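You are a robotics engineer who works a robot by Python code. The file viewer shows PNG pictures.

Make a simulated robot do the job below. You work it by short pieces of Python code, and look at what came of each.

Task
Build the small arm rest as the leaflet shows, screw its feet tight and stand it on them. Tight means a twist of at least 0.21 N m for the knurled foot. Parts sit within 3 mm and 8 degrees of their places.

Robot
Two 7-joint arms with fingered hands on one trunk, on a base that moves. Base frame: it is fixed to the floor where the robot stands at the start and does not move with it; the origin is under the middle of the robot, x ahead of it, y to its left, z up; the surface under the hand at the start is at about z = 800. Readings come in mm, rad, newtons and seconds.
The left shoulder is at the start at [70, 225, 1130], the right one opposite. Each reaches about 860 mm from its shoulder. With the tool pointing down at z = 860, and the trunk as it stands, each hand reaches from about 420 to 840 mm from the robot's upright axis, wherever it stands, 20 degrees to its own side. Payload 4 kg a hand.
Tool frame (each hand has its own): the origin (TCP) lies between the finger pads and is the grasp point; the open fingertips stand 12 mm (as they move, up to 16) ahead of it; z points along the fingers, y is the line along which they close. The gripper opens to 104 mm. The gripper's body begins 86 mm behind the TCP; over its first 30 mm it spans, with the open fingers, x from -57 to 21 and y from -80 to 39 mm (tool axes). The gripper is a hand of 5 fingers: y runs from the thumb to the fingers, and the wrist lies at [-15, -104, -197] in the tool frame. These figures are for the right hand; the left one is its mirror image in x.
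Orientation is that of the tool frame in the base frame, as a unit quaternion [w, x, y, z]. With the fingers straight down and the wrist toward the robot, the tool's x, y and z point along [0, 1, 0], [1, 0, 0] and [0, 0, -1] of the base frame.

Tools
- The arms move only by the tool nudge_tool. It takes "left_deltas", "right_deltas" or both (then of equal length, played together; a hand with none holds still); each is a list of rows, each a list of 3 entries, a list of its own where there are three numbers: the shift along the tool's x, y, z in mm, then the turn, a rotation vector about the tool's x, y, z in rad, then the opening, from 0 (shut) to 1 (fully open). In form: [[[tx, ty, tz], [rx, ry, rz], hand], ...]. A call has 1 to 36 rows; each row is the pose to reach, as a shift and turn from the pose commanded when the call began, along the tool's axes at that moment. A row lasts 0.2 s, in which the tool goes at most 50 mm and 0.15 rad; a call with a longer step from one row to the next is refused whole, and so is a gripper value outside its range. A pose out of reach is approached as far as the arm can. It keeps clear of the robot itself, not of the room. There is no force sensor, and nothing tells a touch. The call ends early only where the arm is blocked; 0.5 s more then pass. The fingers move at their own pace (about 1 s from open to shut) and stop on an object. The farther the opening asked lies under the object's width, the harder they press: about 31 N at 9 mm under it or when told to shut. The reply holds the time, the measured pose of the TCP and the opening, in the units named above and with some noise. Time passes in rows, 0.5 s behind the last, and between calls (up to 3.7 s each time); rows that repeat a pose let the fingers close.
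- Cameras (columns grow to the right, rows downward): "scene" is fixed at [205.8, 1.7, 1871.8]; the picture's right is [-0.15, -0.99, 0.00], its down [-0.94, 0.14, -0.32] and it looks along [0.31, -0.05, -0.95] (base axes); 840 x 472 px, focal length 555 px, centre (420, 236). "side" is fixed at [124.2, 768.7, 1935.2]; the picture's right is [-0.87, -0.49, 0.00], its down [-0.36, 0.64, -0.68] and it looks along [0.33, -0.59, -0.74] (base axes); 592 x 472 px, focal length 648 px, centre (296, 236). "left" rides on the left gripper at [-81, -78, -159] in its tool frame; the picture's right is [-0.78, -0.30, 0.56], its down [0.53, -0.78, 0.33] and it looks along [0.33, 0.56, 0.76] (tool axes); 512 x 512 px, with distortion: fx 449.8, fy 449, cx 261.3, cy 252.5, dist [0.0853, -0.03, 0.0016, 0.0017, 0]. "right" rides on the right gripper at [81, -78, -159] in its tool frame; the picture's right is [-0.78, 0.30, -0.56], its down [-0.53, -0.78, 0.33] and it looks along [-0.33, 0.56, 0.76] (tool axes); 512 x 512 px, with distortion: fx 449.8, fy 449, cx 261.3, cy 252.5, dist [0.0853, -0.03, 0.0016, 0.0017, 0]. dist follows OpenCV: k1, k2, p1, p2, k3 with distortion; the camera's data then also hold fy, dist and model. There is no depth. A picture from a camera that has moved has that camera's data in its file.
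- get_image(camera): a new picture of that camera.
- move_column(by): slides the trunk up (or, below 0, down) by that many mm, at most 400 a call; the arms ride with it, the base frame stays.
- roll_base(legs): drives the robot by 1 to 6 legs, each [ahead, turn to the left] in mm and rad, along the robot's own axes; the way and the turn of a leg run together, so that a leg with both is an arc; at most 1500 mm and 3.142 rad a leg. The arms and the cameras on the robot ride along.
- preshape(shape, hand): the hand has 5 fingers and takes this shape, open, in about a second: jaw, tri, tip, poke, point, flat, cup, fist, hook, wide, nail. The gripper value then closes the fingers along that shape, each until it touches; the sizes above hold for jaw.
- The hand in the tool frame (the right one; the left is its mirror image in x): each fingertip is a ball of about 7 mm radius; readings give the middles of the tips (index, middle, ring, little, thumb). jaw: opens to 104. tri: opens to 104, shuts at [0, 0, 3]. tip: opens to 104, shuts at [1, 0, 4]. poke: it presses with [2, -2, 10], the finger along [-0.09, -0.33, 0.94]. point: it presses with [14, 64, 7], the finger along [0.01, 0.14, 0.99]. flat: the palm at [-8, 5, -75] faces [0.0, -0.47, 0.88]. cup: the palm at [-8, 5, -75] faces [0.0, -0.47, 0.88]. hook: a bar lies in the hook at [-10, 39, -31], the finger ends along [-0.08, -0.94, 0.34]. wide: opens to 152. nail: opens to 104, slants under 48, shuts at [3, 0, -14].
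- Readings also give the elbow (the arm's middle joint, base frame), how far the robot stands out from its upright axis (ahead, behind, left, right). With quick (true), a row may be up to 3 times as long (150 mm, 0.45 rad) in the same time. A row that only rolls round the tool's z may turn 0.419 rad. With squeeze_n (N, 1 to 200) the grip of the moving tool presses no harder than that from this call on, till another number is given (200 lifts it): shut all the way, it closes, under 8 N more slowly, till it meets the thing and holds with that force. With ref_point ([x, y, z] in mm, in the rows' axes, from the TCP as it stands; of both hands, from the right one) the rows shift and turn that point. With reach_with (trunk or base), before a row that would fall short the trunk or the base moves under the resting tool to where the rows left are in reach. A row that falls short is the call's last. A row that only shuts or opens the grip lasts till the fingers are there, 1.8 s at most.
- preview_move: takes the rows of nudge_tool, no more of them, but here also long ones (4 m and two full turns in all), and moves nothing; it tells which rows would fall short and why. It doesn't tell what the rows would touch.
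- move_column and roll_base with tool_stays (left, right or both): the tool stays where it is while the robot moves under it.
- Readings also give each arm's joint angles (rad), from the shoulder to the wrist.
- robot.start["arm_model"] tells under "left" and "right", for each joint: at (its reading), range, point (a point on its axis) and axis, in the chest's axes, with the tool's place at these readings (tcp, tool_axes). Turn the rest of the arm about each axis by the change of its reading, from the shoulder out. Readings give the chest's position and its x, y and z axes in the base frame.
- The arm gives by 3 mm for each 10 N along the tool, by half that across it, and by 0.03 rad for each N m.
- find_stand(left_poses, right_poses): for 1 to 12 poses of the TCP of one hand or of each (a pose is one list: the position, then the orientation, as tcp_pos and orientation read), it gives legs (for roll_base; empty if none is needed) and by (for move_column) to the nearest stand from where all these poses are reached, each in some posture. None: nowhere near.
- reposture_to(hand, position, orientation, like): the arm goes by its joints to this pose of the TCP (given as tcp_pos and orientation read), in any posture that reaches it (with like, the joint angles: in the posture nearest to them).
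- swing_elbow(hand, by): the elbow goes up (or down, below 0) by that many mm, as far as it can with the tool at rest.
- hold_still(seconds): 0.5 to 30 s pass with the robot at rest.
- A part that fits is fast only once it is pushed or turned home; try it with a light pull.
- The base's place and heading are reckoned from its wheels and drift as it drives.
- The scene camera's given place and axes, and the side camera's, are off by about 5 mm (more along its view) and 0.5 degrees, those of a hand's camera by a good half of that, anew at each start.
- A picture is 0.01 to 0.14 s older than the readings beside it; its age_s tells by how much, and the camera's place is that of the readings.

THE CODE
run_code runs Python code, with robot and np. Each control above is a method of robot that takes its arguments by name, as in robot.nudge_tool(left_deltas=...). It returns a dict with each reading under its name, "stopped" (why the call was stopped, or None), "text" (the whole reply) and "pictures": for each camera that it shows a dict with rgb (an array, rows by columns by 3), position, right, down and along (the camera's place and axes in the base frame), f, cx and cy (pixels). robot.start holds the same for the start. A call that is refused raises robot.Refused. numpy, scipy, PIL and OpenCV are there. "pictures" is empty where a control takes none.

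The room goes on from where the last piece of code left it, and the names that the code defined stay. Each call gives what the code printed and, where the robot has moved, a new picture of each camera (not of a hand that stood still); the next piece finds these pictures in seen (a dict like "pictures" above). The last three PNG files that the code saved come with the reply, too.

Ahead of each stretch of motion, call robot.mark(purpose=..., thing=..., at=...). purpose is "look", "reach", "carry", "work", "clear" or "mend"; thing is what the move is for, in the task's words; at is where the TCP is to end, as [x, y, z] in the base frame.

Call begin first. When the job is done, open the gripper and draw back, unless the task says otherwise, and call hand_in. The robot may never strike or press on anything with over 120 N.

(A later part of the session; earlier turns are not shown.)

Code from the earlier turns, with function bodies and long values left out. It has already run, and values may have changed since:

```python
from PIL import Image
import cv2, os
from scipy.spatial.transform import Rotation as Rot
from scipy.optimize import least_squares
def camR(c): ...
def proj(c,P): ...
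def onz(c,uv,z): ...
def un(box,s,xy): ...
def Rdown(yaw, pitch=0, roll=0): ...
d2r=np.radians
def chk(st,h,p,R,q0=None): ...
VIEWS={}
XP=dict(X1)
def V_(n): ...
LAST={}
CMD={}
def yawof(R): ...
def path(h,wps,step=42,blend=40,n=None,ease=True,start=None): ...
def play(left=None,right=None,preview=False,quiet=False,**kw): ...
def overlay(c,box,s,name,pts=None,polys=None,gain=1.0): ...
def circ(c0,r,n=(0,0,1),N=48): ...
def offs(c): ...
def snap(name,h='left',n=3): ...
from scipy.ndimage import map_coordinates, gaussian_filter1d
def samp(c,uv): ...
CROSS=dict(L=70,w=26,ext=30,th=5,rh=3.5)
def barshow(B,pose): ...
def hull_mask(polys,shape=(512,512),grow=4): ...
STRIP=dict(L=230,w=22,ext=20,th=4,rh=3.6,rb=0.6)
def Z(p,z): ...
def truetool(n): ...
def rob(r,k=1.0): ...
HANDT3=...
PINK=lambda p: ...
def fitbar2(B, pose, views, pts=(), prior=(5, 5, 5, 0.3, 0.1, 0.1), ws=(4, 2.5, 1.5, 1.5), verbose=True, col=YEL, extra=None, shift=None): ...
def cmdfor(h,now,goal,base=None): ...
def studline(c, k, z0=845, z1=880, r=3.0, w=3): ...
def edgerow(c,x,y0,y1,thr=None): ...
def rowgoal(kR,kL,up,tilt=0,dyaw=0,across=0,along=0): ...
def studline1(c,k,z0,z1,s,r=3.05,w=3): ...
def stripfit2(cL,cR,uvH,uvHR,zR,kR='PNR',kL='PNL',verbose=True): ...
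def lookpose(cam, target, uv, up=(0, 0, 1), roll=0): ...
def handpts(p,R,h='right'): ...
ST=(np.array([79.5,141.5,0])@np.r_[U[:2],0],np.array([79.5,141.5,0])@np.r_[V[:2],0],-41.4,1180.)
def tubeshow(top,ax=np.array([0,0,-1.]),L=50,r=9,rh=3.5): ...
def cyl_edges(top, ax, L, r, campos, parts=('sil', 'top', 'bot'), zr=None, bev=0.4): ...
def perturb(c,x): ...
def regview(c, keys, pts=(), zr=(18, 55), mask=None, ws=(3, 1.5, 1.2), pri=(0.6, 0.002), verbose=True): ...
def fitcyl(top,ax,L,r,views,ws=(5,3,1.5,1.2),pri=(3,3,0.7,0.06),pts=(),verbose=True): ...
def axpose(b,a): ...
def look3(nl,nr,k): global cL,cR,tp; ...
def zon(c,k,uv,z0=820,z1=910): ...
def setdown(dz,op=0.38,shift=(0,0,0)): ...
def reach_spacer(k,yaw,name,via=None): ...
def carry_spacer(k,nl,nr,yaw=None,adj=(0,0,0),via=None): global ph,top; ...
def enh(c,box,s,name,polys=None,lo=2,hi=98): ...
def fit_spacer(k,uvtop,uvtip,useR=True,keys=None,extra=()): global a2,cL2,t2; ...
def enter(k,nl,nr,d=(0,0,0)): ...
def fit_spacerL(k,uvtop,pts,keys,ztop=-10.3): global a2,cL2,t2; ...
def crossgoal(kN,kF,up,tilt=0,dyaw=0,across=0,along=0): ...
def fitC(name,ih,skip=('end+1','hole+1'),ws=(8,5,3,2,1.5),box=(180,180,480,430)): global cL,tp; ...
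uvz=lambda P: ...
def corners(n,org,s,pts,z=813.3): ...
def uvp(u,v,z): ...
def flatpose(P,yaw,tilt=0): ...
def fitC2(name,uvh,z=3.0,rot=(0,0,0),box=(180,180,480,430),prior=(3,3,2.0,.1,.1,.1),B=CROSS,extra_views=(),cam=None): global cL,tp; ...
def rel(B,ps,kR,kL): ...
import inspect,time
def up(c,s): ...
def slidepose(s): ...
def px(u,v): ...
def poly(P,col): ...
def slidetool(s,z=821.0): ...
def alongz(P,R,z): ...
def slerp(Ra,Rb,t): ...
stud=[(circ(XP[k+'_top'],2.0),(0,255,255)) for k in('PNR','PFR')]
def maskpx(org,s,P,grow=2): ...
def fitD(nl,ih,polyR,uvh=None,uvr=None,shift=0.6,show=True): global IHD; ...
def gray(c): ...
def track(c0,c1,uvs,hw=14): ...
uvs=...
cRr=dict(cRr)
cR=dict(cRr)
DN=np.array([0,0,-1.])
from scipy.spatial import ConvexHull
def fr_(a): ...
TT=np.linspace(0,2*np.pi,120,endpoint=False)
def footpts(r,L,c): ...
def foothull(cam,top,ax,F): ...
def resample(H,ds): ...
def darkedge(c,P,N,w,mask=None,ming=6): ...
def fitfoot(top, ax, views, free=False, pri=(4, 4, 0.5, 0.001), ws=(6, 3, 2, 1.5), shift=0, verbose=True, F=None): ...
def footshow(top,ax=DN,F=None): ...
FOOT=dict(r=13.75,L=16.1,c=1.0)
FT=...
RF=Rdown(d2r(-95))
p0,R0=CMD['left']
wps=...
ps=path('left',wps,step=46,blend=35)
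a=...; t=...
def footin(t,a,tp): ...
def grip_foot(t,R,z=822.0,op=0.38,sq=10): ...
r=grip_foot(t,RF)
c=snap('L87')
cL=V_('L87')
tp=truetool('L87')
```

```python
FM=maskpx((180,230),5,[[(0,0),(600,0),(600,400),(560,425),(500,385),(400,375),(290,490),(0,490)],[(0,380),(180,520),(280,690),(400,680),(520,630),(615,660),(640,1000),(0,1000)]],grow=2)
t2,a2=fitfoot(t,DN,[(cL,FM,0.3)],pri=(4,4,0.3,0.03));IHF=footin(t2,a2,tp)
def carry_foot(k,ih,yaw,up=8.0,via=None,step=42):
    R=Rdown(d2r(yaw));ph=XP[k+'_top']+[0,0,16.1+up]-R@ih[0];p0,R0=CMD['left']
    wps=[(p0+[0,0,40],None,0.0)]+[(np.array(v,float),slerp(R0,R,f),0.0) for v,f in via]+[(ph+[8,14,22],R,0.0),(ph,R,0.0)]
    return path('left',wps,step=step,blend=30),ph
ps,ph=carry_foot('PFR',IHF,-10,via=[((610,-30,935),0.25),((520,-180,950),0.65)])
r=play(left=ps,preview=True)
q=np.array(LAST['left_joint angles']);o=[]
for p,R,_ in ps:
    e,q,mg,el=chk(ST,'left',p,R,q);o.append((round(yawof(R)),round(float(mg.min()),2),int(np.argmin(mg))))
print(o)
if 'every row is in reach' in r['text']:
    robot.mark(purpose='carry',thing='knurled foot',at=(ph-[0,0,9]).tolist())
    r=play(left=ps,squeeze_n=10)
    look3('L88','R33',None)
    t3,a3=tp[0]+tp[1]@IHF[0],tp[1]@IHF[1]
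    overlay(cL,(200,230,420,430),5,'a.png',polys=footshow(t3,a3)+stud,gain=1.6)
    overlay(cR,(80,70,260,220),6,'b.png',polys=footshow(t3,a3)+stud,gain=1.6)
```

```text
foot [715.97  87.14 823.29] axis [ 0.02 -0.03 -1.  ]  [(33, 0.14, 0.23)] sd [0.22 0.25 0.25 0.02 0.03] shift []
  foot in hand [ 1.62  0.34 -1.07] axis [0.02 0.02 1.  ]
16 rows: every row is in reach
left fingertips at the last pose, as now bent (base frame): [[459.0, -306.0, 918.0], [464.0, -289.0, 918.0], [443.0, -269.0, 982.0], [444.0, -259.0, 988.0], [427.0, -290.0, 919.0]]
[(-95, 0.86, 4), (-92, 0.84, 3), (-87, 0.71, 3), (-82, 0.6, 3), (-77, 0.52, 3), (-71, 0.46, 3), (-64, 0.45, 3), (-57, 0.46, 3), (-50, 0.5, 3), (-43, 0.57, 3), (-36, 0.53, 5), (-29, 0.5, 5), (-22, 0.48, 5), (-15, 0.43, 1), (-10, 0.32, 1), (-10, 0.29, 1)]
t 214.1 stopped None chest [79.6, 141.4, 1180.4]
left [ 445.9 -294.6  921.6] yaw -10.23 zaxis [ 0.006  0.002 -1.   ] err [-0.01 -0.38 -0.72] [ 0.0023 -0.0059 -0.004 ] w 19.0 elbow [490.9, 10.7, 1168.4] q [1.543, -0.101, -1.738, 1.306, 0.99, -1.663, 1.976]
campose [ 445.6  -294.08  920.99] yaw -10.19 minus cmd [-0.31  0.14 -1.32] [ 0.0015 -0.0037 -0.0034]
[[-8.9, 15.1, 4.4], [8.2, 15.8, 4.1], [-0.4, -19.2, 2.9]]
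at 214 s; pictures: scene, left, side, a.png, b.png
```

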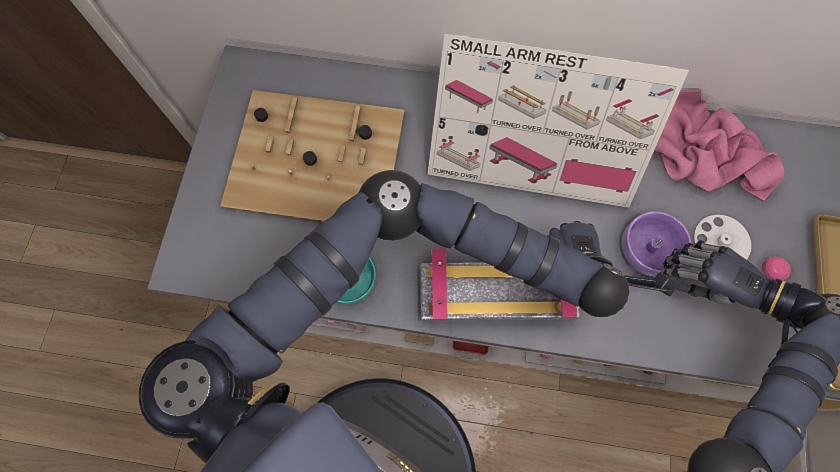

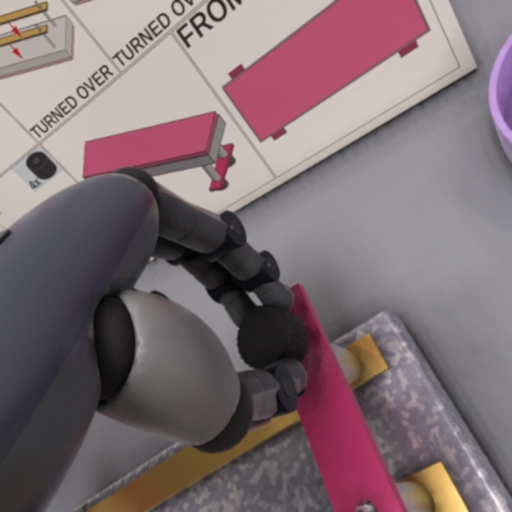

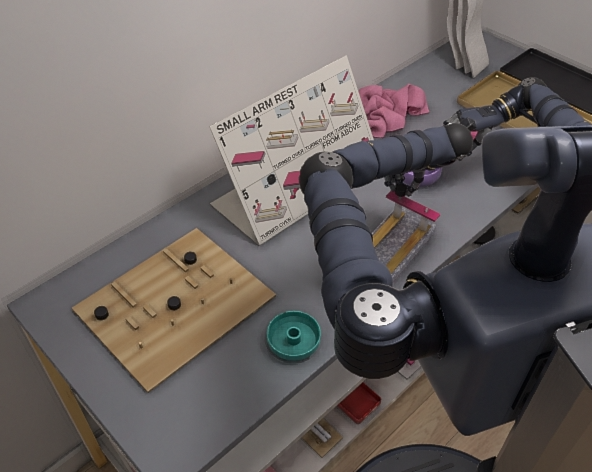

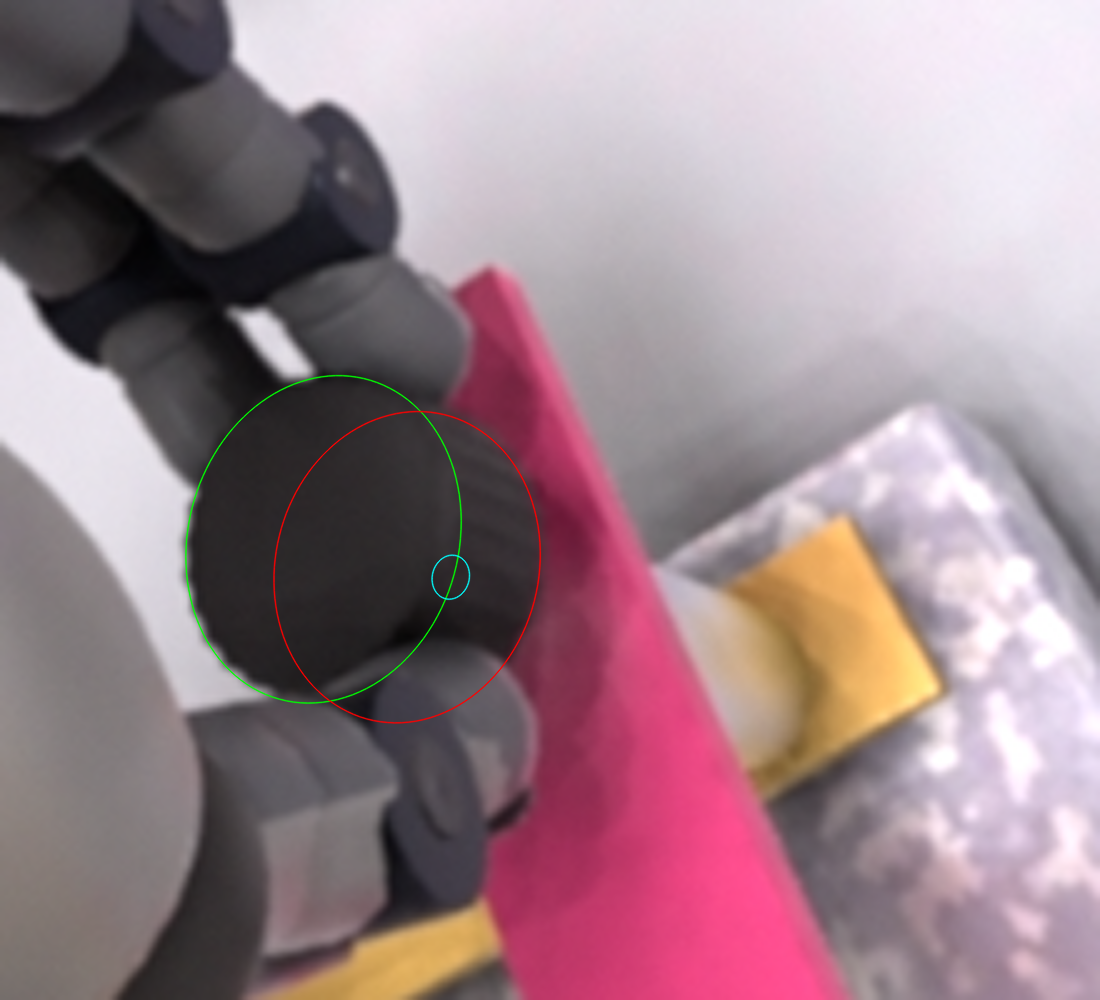

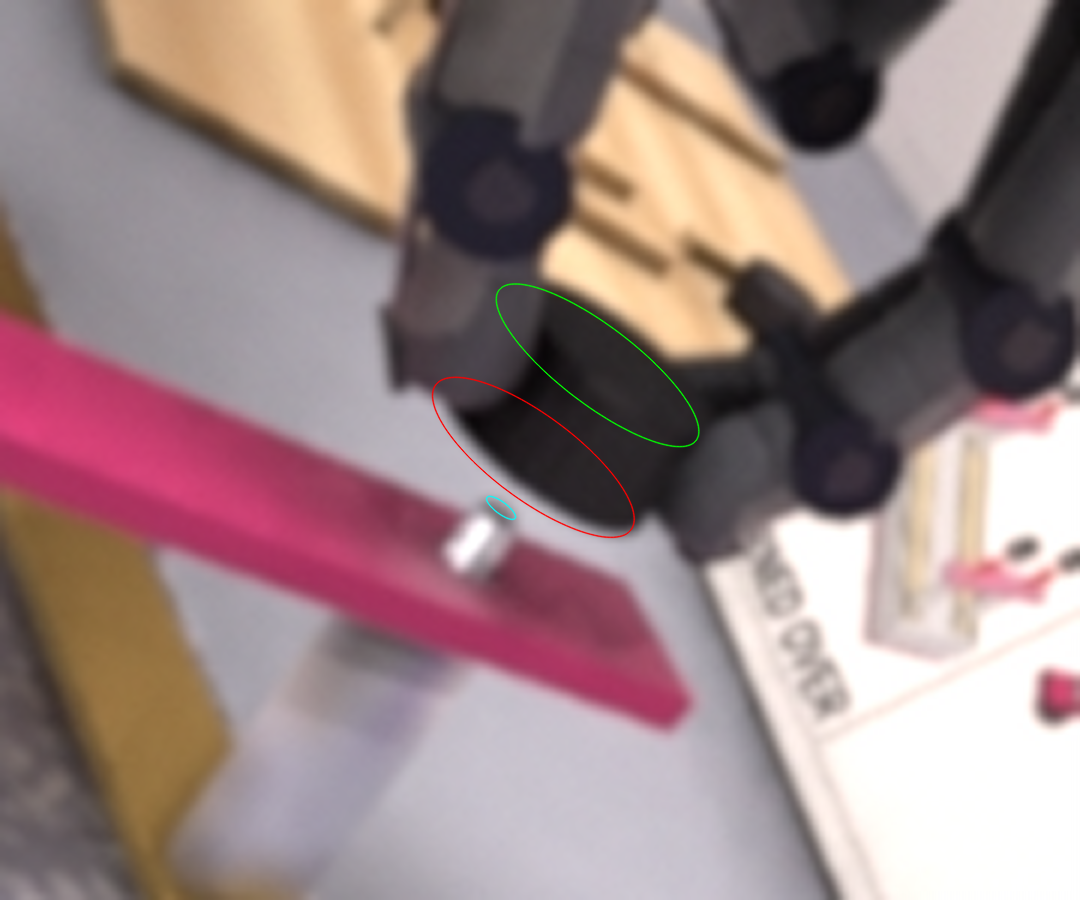

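```python
ZB=890.9
def barfit(c,kN,kF,mask=HANDT3,skip=('hole',),g=None,ws=(5,3,1.5,1.2),pts=(),verbose=True,pr=(3,3,0.25,.003,.003,.01)):
    g=rowgoal(kN,kF,ZB-899.2) if g is None else g
    return fitbar2(CROSS,g,[(c,mask,skip,0.25)],prior=pr,col=PINK,ws=ws,pts=pts,verbose=verbose)
c85=V_('L85');b85=barfit(c85,'PNR','PFR',skip=('hole','end+1'))
tip=onz(c85,un((200,200),4,(501,359)),899.2);print('tip',tip-XP['PNR_top'],'tip minus hole',b85[1].T@(tip-(b85[0]-35*b85[1][:,0])));rel(CROSS,b85,'PNR','PFR')
c32=dict(cRr);c32['rgb']=VIEWS['R33']['rgb']
mR=hull_mask([[(140,60),(260,60),(260,170),(190,165),(140,135)]])
bR=barfit(c32,'PNR','PFR',mask=mR,pr=(1,0.3,0.5,.01,.01,.005));rel(CROSS,bR,'PNR','PFR')
mL=hull_mask([[(0,150),(130,160),(260,215),(300,290),(312,335),(310,400),(200,460),(100,420),(100,512),(0,512)]])
b88=barfit(cL,'PNR','PFR',mask=mL,skip=('hole','end-1'));rel(CROSS,b88,'PNR','PFR')
overlay(cL,(230,260,450,512),4,'a.png',polys=barshow(CROSS,b88)+stud+[(circ(Z(XP['PNR_top'],891),3.0),(0,255,255))],gain=1.3)
overlay(c32,(0,60,230,230),5,'b.png',polys=barshow(CROSS,bR)+stud,gain=1.3)
print(np.c_[uvs,track(cRr,cR,uvs)][[0,1,3,4,7,8,9,10]])
```

```text
left side-1 17 out 0.31 sd 0.38;   left side+1 14 out 0.21 sd 0.23;   left end-1 14 out -0.01 sd 0.16;
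    moved [ 2.44  0.52 -0.45] [-0.16 -0.18  0.59] sd [0.07 0.13 0.23] [0.17 0.16 0.16] view shift [] []
tip [ 0.25 -0.69 -0.05] tip minus hole [-2.16  0.54 -7.68]
across,along,up  PFR [ 0.88  2.39 -7.95] PNR [ 0.16  2.48 -7.74] roll -0.16
   right side-1 37 out 0.07 sd 0.46;   right side+1 43 out 0.07 sd 0.16;   right end-1 15 out 0.01 sd 0.07;   right end+1 13 out 0.07 sd 0.12;
    moved [ 0.9   0.26 -0.49] [ 0.28 -0.07  0.42] sd [0.14 0.26 0.14] [0.24 0.07 0.16] view shift [] []
across,along,up  PFR [ 0.52  0.85 -7.85] PNR [ 0.01  0.94 -7.76] roll 0.28
   left side-1 13 out 0.06 sd 0.10;   left side+1 33 out 0.39 sd 0.47;
    moved [ 0.04 -0.35 -0.22] [ 0.08 -0.05  1.11] sd [3.   0.13 0.24] [0.17 0.17 0.11] view shift [] []
across,along,up  PFR [ 0.33 -0.02 -8.12] PNR [-1.02  0.08 -8.05] roll 0.08
[[ 20.   240.     1.4    0.82   1.  ]
 [ 60.   250.     1.07   0.84   1.  ]
 [125.   262.     1.01   0.23   0.99]
 [135.   232.    -0.96  -1.63   0.83]
 [265.   185.     0.15   0.17   1.  ]
 [300.   160.     0.19   0.08   1.  ]
 [330.   100.     0.15   0.01   1.  ]
 [400.   110.     0.25   0.09   1.  ]]
at 214 s; pictures: a.png, b.png
```

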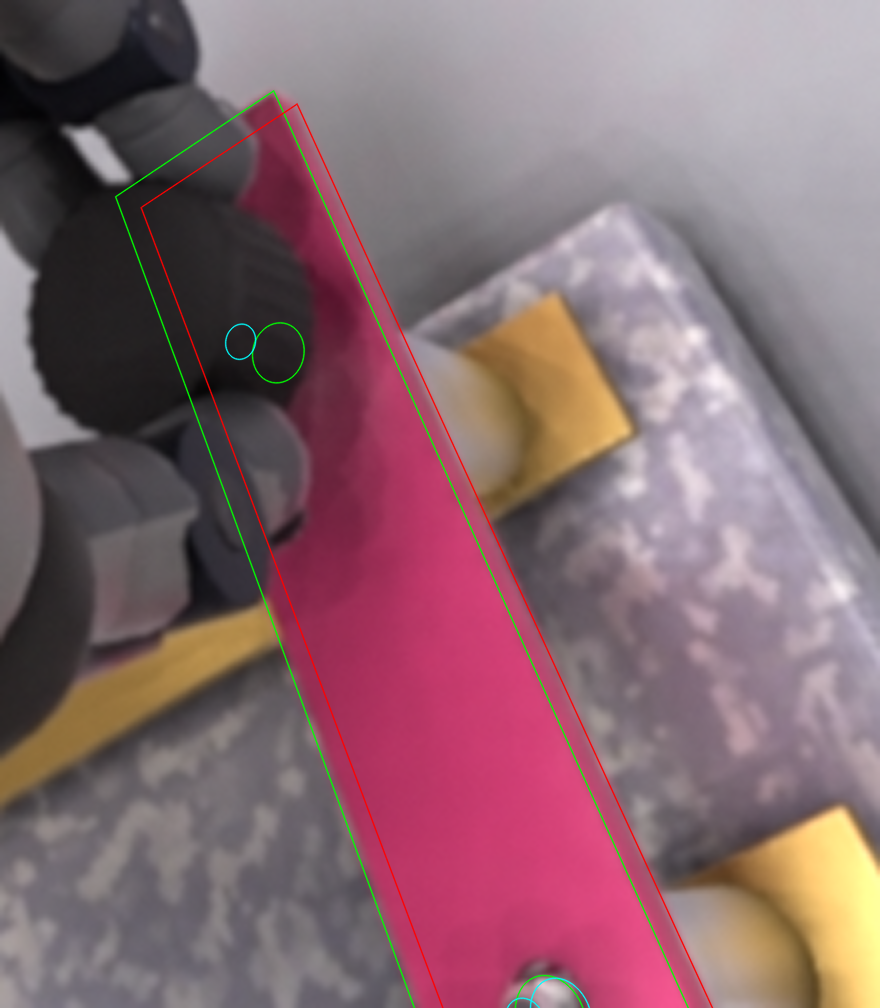

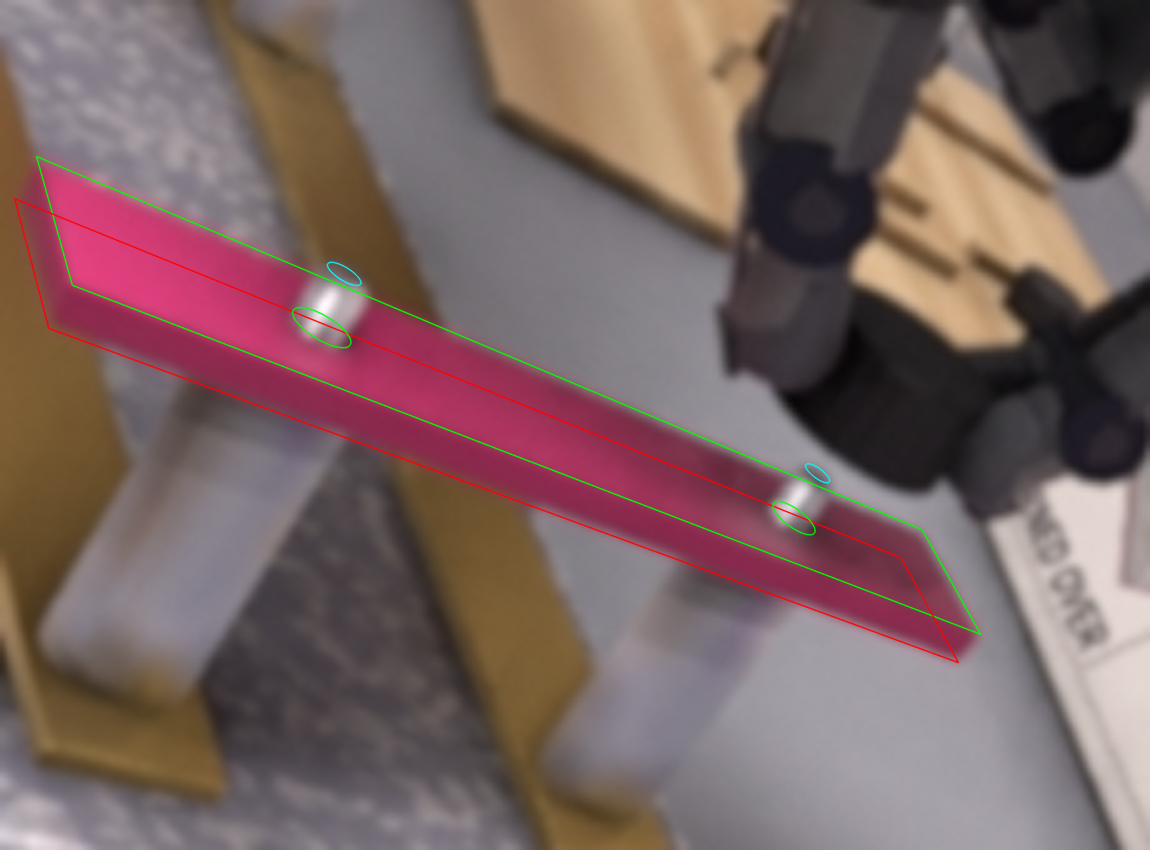

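```python
print(STRIP,CROSS)
S4=np.array([XP[k+'_top'] for k in('PFL','PNL','PFR','PNR')]);PC=S4.mean(0);ex=(S4[0]+S4[1]-S4[2]-S4[3]);ex[2]=0;ex/=np.linalg.norm(ex);ey=np.cross([0,0,1.],ex)
print(PC,ex,ey,[(round((s-PC)@ex,2),round((s-PC)@ey,2)) for s in S4])
cand=[]
for n in VIEWS:
    if n[0] not in 'LR':continue
    c=V_(n);G=np.array([Z(PC+a*ex,831) for a in(-140,-90,-45,0,45,90,140)]);d=G-c['position']
    u=proj(c,G);ok=(d@c['along']>50)&(u>5).all(1)&(u<507).all(1)&(np.linalg.norm(d,axis=1)<420)
    if n[0]=='L': ok&=HANDT3(u)
    if ok.sum()>=2: cand.append(n);print(n,''.join('x' if o else '.' for o in ok),round(np.linalg.norm(d[ok],axis=1).mean()),round(np.degrees(np.arcsin((-d[ok][:,2]/np.linalg.norm(d[ok],axis=1)).mean()))),end=' | ')
```

```text
{'L': 230, 'w': 22, 'ext': 20, 'th': 4, 'rh': 3.6, 'rb': 0.6} {'L': 70, 'w': 26, 'ext': 30, 'th': 6.0, 'rh': 3.5, 'rb': 1.2}
[ 426.96 -174.03  899.23] [0.13 0.99 0.  ] [-0.99  0.13  0.  ] [(np.float64(115.03), np.float64(-35.03)), (np.float64(115.05), np.float64(35.03)), (np.float64(-115.03), np.float64(-35.04)), (np.float64(-115.04), np.float64(35.04))]
R1 xx..... 378 71 | L33 ..xxx.. 272 69 | R3 xx..... 305 82 | L34 ..xxxx. 268 65 | R4 xx..... 305 82 | L35 ..xxxx. 268 64 | R5 xx..... 306 82 | L36 ..xxxx. 268 64 | L37 ..xxxx. 266 60 | R7 xx..... 305 82 | L38 ..xxxx. 255 62 | R8 xx..... 305 82 | L39 ..xxxx. 211 55 | R9 xx..... 305 82 | R10 xx..... 305 82 | L42 .xxx... 273 66 | R11 xx..... 305 82 | L43 .xxxx.. 269 59 | R12 xx..... 306 82 | L44 .xxxx.. 259 58 | R13 xx..... 306 82 | L45 .xx.... 206 55 | R14 xxx.... 374 31 | R15 xxx.... 374 31 | L48 xx..... 300 74 | R16 xxx.... 374 31 | L49 xx..... 271 74 | R17 xxx.... 373 31 | L50 xx..... 221 70 | L52 xxxx... 336 59 | R18 xxx.... 373 31 | L53 x.xx... 310 54 | R19 xxx....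 375 31 | L54 xx.x... 264 49 | L56 .....xx 301 73 | R20 xxx.... 374 31 | L57 .....xx 273 70 | R21 xxx.... 374 31 | L58 ....xxx 274 71 | R22 xxx.... 375 31 | L59 ....xxx 266 70 | R23 xxx.... 374 31 | L60 ....xxx 214 65 | L62 ...xxxx 319 65 | R24 xxx.... 374 31 | L63 ...xxxx 290 62 | R25 xxx.... 375 31 | L64 ...xxx. 236 57 | L72 xxxxxxx 333 52 | R26 xxx.... 374 31 | L73 xxxxxxx 320 48 | R27 xxx.... 374 31 | L74 xxxxxxx 316 48 | R28 xxx.... 374 31 | L75 xxxxxxx 312 47 | L82 xxx.... 271 62 | R29 xxx.... 374 31 | L83 xx..... 258 59 | R30 xxx.... 374 31 | L84 xx..... 251 58 | R31 xxx.... 375 31 | L85 xx..... 244 57 | R32 xxx.... 374 31 | L88 xxx.... 274 65 | R33 xxx.... 373 31 |
at 214 s; pictures: none, as the robot has not moved
```

```python
RES=0.4;GA=np.arange(-152,152.01,RES);GB=np.arange(-58,58.01,RES);ZP=830.8
def padpt(a,b,z=None): return Z(PC,0)+np.multiply.outer(a,ex)+np.multiply.outer(b,ey)+np.array([0,0,ZP if z is None else z])
AA,BB=np.meshgrid(GA,GB)
def ortho(c,z=None):
    P=padpt(AA.ravel(),BB.ravel(),z);ok=(P-c['position'])@c['along']>40
    d=P-c['position'];ok&=(d@c['along'])/np.linalg.norm(d,axis=1)>0.72
    u=proj(c,P);ok&=(u>3).all(1)&(u<np.array(c['rgb'].shape[1::-1])-3).all(1)
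    im=cv2.remap(np.asarray(c['rgb'],np.float32),(u[:,0]-.5).reshape(AA.shape).astype(np.float32),(u[:,1]-.5).reshape(AA.shape).astype(np.float32),cv2.INTER_CUBIC)
    return im*ok.reshape(AA.shape)[...,None],ok.reshape(AA.shape)
ims=[ortho(V_(n))[0] for n in ['L38','R9','L44','L52','L59','L63','L75','L88']]
im=np.vstack([np.hstack(ims[i:i+2]) for i in range(0,8,2)]);Image.fromarray(np.clip(im*1.2,0,255).astype(np.uint8)).save('a.png')
```

```text
at 214 s; pictures: a.png
```

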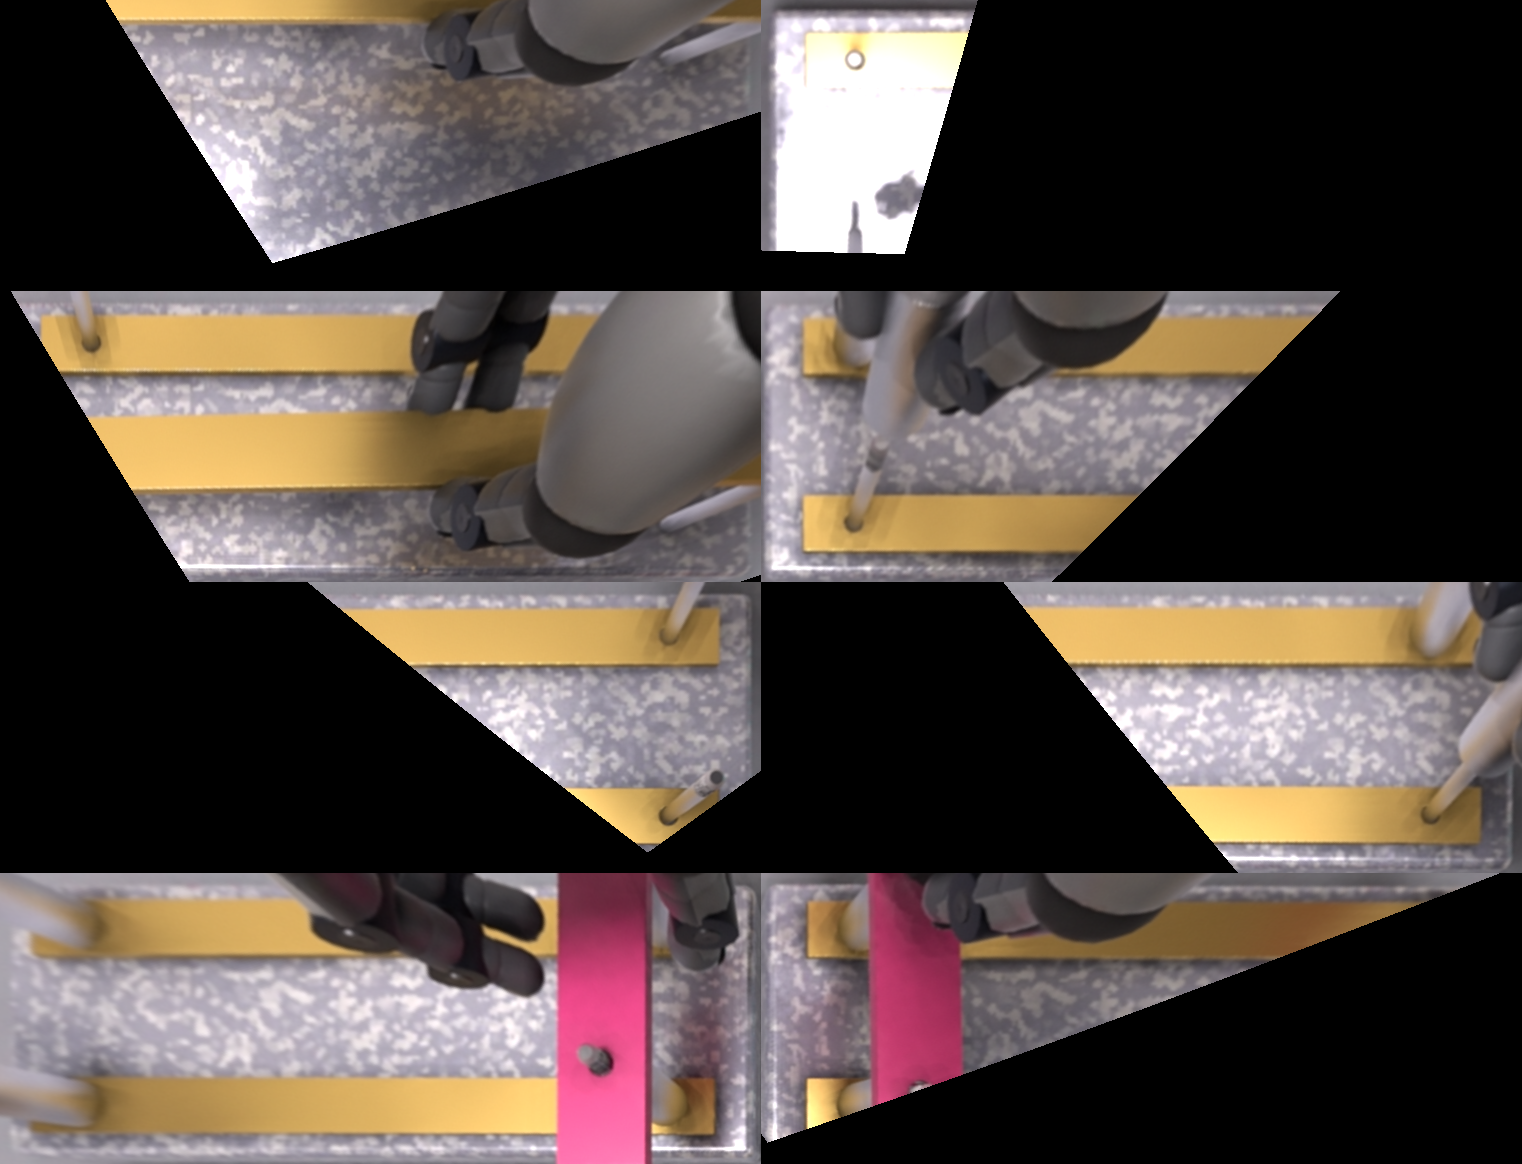

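```python
from scipy.ndimage import gaussian_filter
def feat(c,z=None,hand=None):
    im,ok=ortho(c,z);mx=im.max(2);mn=im.min(2)
    bad=(~ok)|((mx-mn)>0.30*mx)|(mx<62)|(mn>245)|(np.abs(AA)>146)|(np.abs(BB)>51)|((np.abs(AA)<137)&(np.abs(np.abs(BB)-35)<13.5))
    P=padpt(AA.ravel(),BB.ravel(),z);u=proj(c,P)
    if c['cam']=='left': bad|=~HANDL_(np.nan_to_num(u)).reshape(AA.shape)
    # hidden behind spacers
    for k in('PFL','PNL','PFR','PNR'):
        for zz in np.arange(835,900,4.):
            s=(zz-c['position'][2])/(ZP-c['position'][2]);Q=c['position'][:2]+(P[:,:2]-c['position'][:2])*s
            bad|=(np.linalg.norm(Q-XP[k+'_top'][:2],axis=1)<(10.5 if zz<886 else 5)).reshape(AA.shape)
    good=cv2.erode((~bad).astype(np.uint8),np.ones((5,5),np.uint8)).astype(float)
    g=np.log(np.maximum(im[...,1],10));bl=lambda x,s:gaussian_filter(x*good,s)/np.maximum(gaussian_filter(good,s),1e-3)
    h=g-bl(g,9);h=h/np.sqrt(bl(h*h,14)+1e-4)
    return (np.clip(h,-2.5,2.5)*good).astype(np.float32),good>0
HANDL_=hull_mask([[(0,230),(60,180),(130,165),(165,185),(235,195),(285,240),(300,290),(312,335),(318,410),(290,440),(225,470),(100,420),(90,512),(0,512)]],grow=3)
def matchmap(F,G,M,W,srch=10,hw=18,step=18,thr=0.72):
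    out=[]
    for j in range(hw,len(GB)-hw,step):
        for i in range(hw,len(GA)-hw,step):
            g=G[j-hw:j+hw+1,i-hw:i+hw+1]
            if g.mean()<0.55 or W[j-hw:j+hw+1,i-hw:i+hw+1][g].mean()<0.85: continue
            Mp=np.pad(M,srch)[j-hw:j+hw+1+2*srch,i-hw:i+hw+1+2*srch]
            s=cv2.matchTemplate(Mp,F[j-hw:j+hw+1,i-hw:i+hw+1],cv2.TM_CCORR_NORMED,mask=g.astype(np.float32));s=np.nan_to_num(s,posinf=0,neginf=0)
            y,x=np.unravel_index(s.argmax(),s.shape)
            if s[y,x]<thr or min(y,x)==0 or max(y,x)==2*srch: continue
            dx=.5*(s[y,x-1]-s[y,x+1])/(s[y,x-1]-2*s[y,x]+s[y,x+1]);dy=.5*(s[y-1,x]-s[y+1,x])/(s[y-1,x]-2*s[y,x]+s[y+1,x])
            cy,cx=np.argwhere(g).mean(0)-hw
            out.append((GA[i]+cx*RES,GB[j]+cy*RES,(x+dx-srch)*RES,(y+dy-srch)*RES,s[y,x]))
    return np.array(out).reshape(-1,5)
def solvecam(c0,c,m,pri=(0.7,0.7,0.5,0.003,0.003,0.003),x0=None,z=None):
    uv=proj(c,padpt(m[:,0],m[:,1],z));P=padpt(m[:,0]+m[:,2],m[:,1]+m[:,3],z);w=min(1,np.sqrt(12/len(m)))
    f=lambda x:np.r_[(rob((proj(perturb(c0,x),P)-uv).ravel()/0.25,1.0)*w),x/np.array(pri)]
    s=least_squares(f,np.zeros(6) if x0 is None else x0,x_scale=[1,1,1,.003,.003,.003]);return s.x,np.sqrt(np.mean((proj(perturb(c0,s.x),P)-uv)**2))
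names=['L72','L74','L75','L52','L53','L54','L48','L49','L50','L58','L59','L60','L62','L63','L64','L82','L83','L34','L38','R14']
t0=time.time()
C0={n:(V_(n)) for n in names};XC={n:np.zeros(6) for n in names}
FE={n:feat(C0[n]) for n in names};print(time.time()-t0)
def mosaic(ns):
    S=np.zeros(AA.shape);W=np.zeros(AA.shape)
    for n in ns:
        c=C0[n];d=padpt(AA.ravel(),BB.ravel())-c['position'];L=np.linalg.norm(d,axis=1);w=((250/L)**4*(-d[:,2]/L)**2).reshape(AA.shape)*FE[n][1];S+=w*FE[n][0];W+=w
    return (S/np.maximum(W,1e-6)).astype(np.float32),W>0
M,W=mosaic(['L72'])
for n in names[1:]:
    m=matchmap(*FE[n],M,W);print(n,len(m),np.median(m[:,2:],0) if len(m) else None,end=' | ')
```

```text
18.594295263290405
L74 135 [-0.65 -0.55  0.98] | L75 135 [-0.11  0.78  0.97] | L52 34 [0.53 0.31 0.94] | L53 26 [0.87 1.37 0.92] | L54 14 [0.4  1.37 0.96] | L48 65 [0.21 0.09 0.95] | L49 60 [0.76 0.78 0.92] | L50 50 [0.44 1.4  0.89] | L58 22 [-0.22  0.28  0.87] | L59 20 [-0.08  0.63  0.89] | L60 17 [-0.4   0.84  0.94] | L62 30 [-0.42  0.53  0.97] | L63 32 [0.11 0.5  0.97] | L64 29 [0.03 0.69 0.97] | L82 58 [ 0.39 -0.3   0.93] | L83 55 [0.45 0.38 0.93] | L34 68 [-0.53  0.37  0.94] | L38 77 [-0.46  0.76  0.93] | R14 85 [0.04 0.52 0.91] |
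at 214 s; pictures: none, as the robot has not moved
```

```python
CC=dict(C0)
for it in range(3):
    for n in names:
        others=[o for o in names if o!=n] if it else ['L72','L74','L75'] 
        if it==0: M,W=mosaic(['L75'])
        else: M,W=mosaic(others)
        m=matchmap(*FE[n],M,W,srch=8 if it==0 else 4)
        if len(m)<4: continue
        XC[n],rms=solvecam(C0[n],CC[n],m,x0=XC[n]);CC[n]=perturb(C0[n],XC[n]);
        if it==2: print(n,len(m),round(rms,2),XC[n][:3].round(2),(XC[n][3:]*1000).round(1))
        if it>0 or n!='L75': FE[n]=feat(CC[n])
    print('mean',np.mean([XC[n] for n in names],0).round(4))
MAP,MAPW=mosaic(names);Image.fromarray(np.clip(128+50*MAP,0,255).astype(np.uint8)).resize((1522,582)).save('a.png')
```

```text
mean [ 0.29  0.14 -0.23  0.   -0.    0.  ]
mean [ 0.33  0.13 -0.24  0.   -0.    0.  ]
L72 161 0.07 [0.25 0.2  0.12] [-0.2 -1.1  0.9]
L74 143 0.07 [ 0.6  -0.36 -0.08] [-0.8 -2.3  0.4]
L75 141 0.08 [ 0.05  0.11 -0.04] [-0.3  0.  -0.3]
L52 43 0.09 [ 0.79  0.57 -0.56] [-0.3 -0.5  1.1]
L53 33 0.06 [ 0.42  0.75 -0.57] [0.9 1.5 0.6]
L54 22 0.09 [ 0.37  0.79 -0.46] [0.4 1.6 0.5]
L48 66 0.08 [ 0.54  0.23 -0.35] [-0.1 -1.2  0.3]
L49 61 0.07 [0.11 0.32 0.01] [ 1.5 -0.3  1. ]
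L50 53 0.11 [-0.12  0.37 -0.2 ] [1.  1.2 0.6]
L58 69 0.07 [ 0.33  0.05 -0.25] [-0.  -0.5 -0. ]
L59 67 0.07 [ 0.24  0.15 -0.31] [0.1 0.1 0.7]
L60 71 0.11 [ 0.15 -0.04 -0.4 ] [ 0.6  1.1 -1.4]
L62 88 0.07 [ 0.35 -0.15 -0.38] [-0.4  0.2 -0.7]
L63 90 0.06 [ 0.46  0.05 -0.4 ] [ 0.9  0.1 -1. ]
L64 82 0.05 [ 0.32  0.01 -0.31] [0.3 0.3 0. ]
L82 57 0.09 [ 0.67  0.06 -0.12] [ 0.4 -1.8  1.5]
L83 56 0.09 [0.27 0.33 0.02] [ 0.4 -0.7  0.5]
L34 102 0.08 [ 0.18 -0.38 -0.04] [-0.5 -0.9  0.7]
L38 99 0.09 [ 0.05 -0.27 -0.21] [-0.2 -0.2  1.3]
R14 128 0.12 [ 0.24 -0.3  -0.06] [ 0.2 -0.7  0.8]
mean [ 0.31  0.12 -0.23  0.   -0.    0.  ]
at 214 s; pictures: a.png
```

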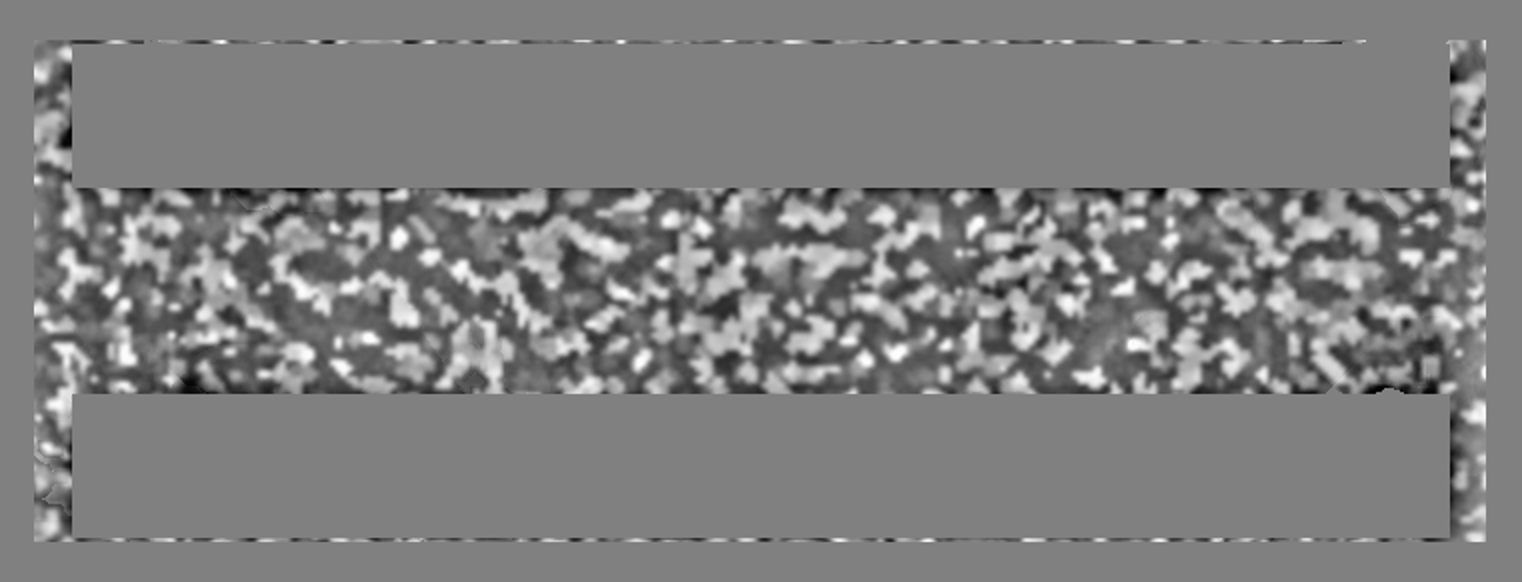

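```python
import warnings;warnings.filterwarnings('ignore')
rows={k:[] for k in('PFL','PNL','PFR','PNR')}
for k,ns in [('PFR',['R14','L48','L49','L34','L38']),('PNR',['R14','L48','L49','L50','L52','L53']),('PFL',['L58','L59','L34','L38']),('PNL',['L58','L59','L60','L62','L63','L34','L38'])]:
    for n in ns:
        c=CC[n];u=proj(c,np.array([Z(XP[k+'_top'],z) for z in(838,862)]))
        if not((u>3).all() and (u<509).all()) or (n[0]=='L' and not HANDL_(u).all()): continue
        nn,e,w=studline(c,k,838,864,3.0,2.5);print(k,n,nn[:2].round(2),round(e,2),round(w,2))
        if abs(w-3)<0.35: rows[k].append((nn[:2],e))
# one rigid fit (shift and turn) of the stud pattern
A=[];b=[]
for k in rows:
    r_=(XP[k+'_top']-PC)[:2]
    for nn,e in rows[k]: A.append([nn[0],nn[1],nn@[-r_[1],r_[0]]/100]);b.append(e)
s=np.linalg.lstsq(np.array(A),np.array(b),rcond=None)[0];print(s,np.round(np.array(A)@s-b,2))
```

```text
PFR R14 [-0.72  0.69] 0.22 3.04
PFR L48 [-0.19  0.98] 0.17 2.94
PFR L49 [-0.19  0.98] 0.14 2.92
PNR R14 [-0.85  0.53] 0.23 3.12
PNR L48 [-0.59  0.81] 0.08 2.99
PNR L49 [-0.67  0.75] -0.07 3.0
PNR L50 [-0.65  0.76] -0.09 3.0
PNR L52 [-0.2   0.98] 0.03 2.98
PNR L53 [-0.14  0.99] -0.09 2.99
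PFL L58 [-0.31  0.95] -0.18 2.98
PFL L59 [-0.31  0.95] -0.18 2.98
PFL L34 [-0.86  0.51] 0.33 3.04
PNL L58 [-0.72  0.69] 0.0 3.01
PNL L59 [-0.71  0.71] 0.04 2.99
PNL L60 [-0.71  0.7 ] -0.02 3.02
PNL L62 [-0.52  0.85] -0.13 3.05
PNL L63 [-0.56  0.83] -0.14 3.07
[-0.19 -0.1  -0.03] [ 0.11  0.11 -0.25  0.04  0.    0.06  0.12  0.15 -0.14 -0.24 -0.2  -0.09 -0.02  0.15  0.17 -0.07  0.03]
at 214 s; pictures: none, as the robot has not moved
```

```python
PADT=np.zeros(3)
def Rz(a): return Rot.from_euler('z',a).as_matrix()
def toA(P,T=None):
    T=PADT if T is None else T;return PC+Rz(-T[2])@(np.asarray(P)-PC-[T[0],T[1],0])
def toB(P,T=None):
    T=PADT if T is None else T;return PC+Rz(T[2])@(np.asarray(P)-PC)+[T[0],T[1],0]
def camA(c,T=None):
    T=PADT if T is None else T;c2=dict(c);c2['position']=toA(c['position'],T);c2['right'],c2['down'],c2['along']=camR(c)@Rz(-T[2]).T;return c2
HID=[(k,) for k in('PFL','PNL','PFR','PNR')]
def feat(c,z=None):
    im,ok=ortho(c,z);mx=im.max(2);mn=im.min(2)
    bad=(~ok)|((mx-mn)>0.30*mx)|(mx<55)|(mn>245)|(np.abs(AA)>146)|(np.abs(BB)>51)|((np.abs(AA)<137)&(np.abs(np.abs(BB)-35)<13.5))
    idx=np.where(~bad);P=padpt(AA[idx],BB[idx],z);b=np.zeros(len(P),bool)
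    if len(P):
        if c['cam']=='left': b|=~HANDL_(proj(c,P))
        C=c['position'];d=P[:,:2]-C[:2]
        for k in('PFL','PNL','PFR','PNR'):
            s=np.clip(((XP[k+'_top'][:2]-C[:2])*d).sum(1)/(d*d).sum(1),(886-C[2])/(ZP-C[2]),1);b|=np.linalg.norm(C[:2]+d*s[:,None]-XP[k+'_top'][:2],axis=1)<10.5
    bad[idx]=b
    good=cv2.erode((~bad).astype(np.uint8),np.ones((5,5),np.uint8)).astype(np.float32)
    g=np.log(np.maximum(im[...,1],10)).astype(np.float32);G=lambda x,s:cv2.GaussianBlur(x,(0,0),s);bl=lambda x,s:G(x*good,s)/np.maximum(G(good,s),1e-3)
    h=g-bl(g,9);h=h/np.sqrt(bl(h*h,14)+1e-4)
    return (np.clip(h,-2.5,2.5)*good).astype(np.float32),good>0
def regpad(c,verbose=True,srch=12):
    c0=camA(c);cc=c0;x=np.zeros(6)
    for s_,thr in((srch,0.7),(4,0.75)):
        m=matchmap(*feat(cc),MAP,MAPW,srch=s_,thr=thr)
        if len(m)>4:
            md=np.median(m[:,2:4],0);m=m[np.linalg.norm(m[:,2:4]-md,axis=1)<(2.0 if s_>4 else 0.6)]
        if len(m)<3: print('  regpad: too few matches',c['cam'],len(m));return None
        x,rms=solvecam(c0,cc,m,pri=(6,6,0.5,0.002,0.002,0.02),x0=x);cc=perturb(c0,x)
    # the pad's place in the base frame that this view implies
    th=PADT[2]-x[5];k=padpt(m[:,0].mean(),m[:,1].mean(),890);Q=Rot.from_rotvec(x[3:]).as_matrix();kb=toB(c0['position']+Q.T@(k-cc['position']))
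    d=kb-PC-Rz(th)@(k-PC);cc['T']=np.array([d[0],d[1],th]);cc['dz']=d[2]
    if verbose: print('  pad by',c['cam'],'n',len(m),'rms %.2f'%rms,'shift',d.round(2),'turn %.2f deg'%np.degrees(th),'at look point',(kb-k).round(2))
    return cc
def toolA(ca,c,tp):
    Q=camR(ca).T@camR(c);return ca['position']+Q@(tp[0]-c['position']),Q@tp[1]
def lookA(nl,nr=None):
    global cL,cR,tp,aL,aR,ta
    c=snap(nl);cL=V_(nl);tp=truetool(nl);aL=regpad(cL)
    if aL is None: aL=camA(cL)
    ta=toolA(aL,cL,tp)
    if nr:
        snap(nr,'right');cR=V_(nr);aR=regpad(cR)
t0=time.time();aL=regpad(cL);aR=regpad(V_('R33'));print(time.time()-t0);ta=toolA(aL,cL,tp);print(ta[0]-XP['PFR_top'],tp[0]-XP['PFR_top'])
mR=maskpx((80,70),6,[[(370,0),(620,0),(545,280),(535,370),(470,405),(380,400)],[(665,350),(740,250),(1080,100),(1080,520),(720,580),(645,510)]],grow=1)
t3,a3=fitfoot(ta[0]+ta[1]@IHF[0],ta[1]@IHF[1],[(aL,FM,0.3),(aR,mR,0.3)],pri=(3,3,2,0.04),ws=(4,2,1.5));IHF=footin(t3,a3,ta)
print('bottom centre minus stud tip',t3+16.1*a3-XP['PFR_top'])
overlay(aL,(200,230,420,430),5,'a.png',polys=footshow(t3,a3)+stud,gain=1.6)
overlay(aR,(80,70,260,220),6,'b.png',polys=footshow(t3,a3)+stud,gain=1.6)
```

```text
pad by left n 53 rms 0.10 shift [-0.27  0.3  -0.01] turn 0.20 deg at look point [-0.03  0.28 -0.01]
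  pad by right n 74 rms 0.11 shift [-0.85  0.23 -0.05] turn 0.11 deg at look point [-0.8   0.23 -0.05]
2.2855398654937744
[-1.07 -1.77 21.71] [-0.93 -1.4  21.71]
 foot [ 445.92 -293.42  923.5 ] axis [-0.03 -0.01 -1.  ]  [(32, -0.11, 0.32), (24, -0.02, 0.12)] sd [0.12 0.09 0.07 0.01 0.01] shift []
  foot in hand [ 1.1   0.28 -2.5 ] axis [-0.02 -0.03  1.  ]
bottom centre minus stud tip [-1.02 -0.97  8.12]
at 214 s; pictures: a.png, b.png
```

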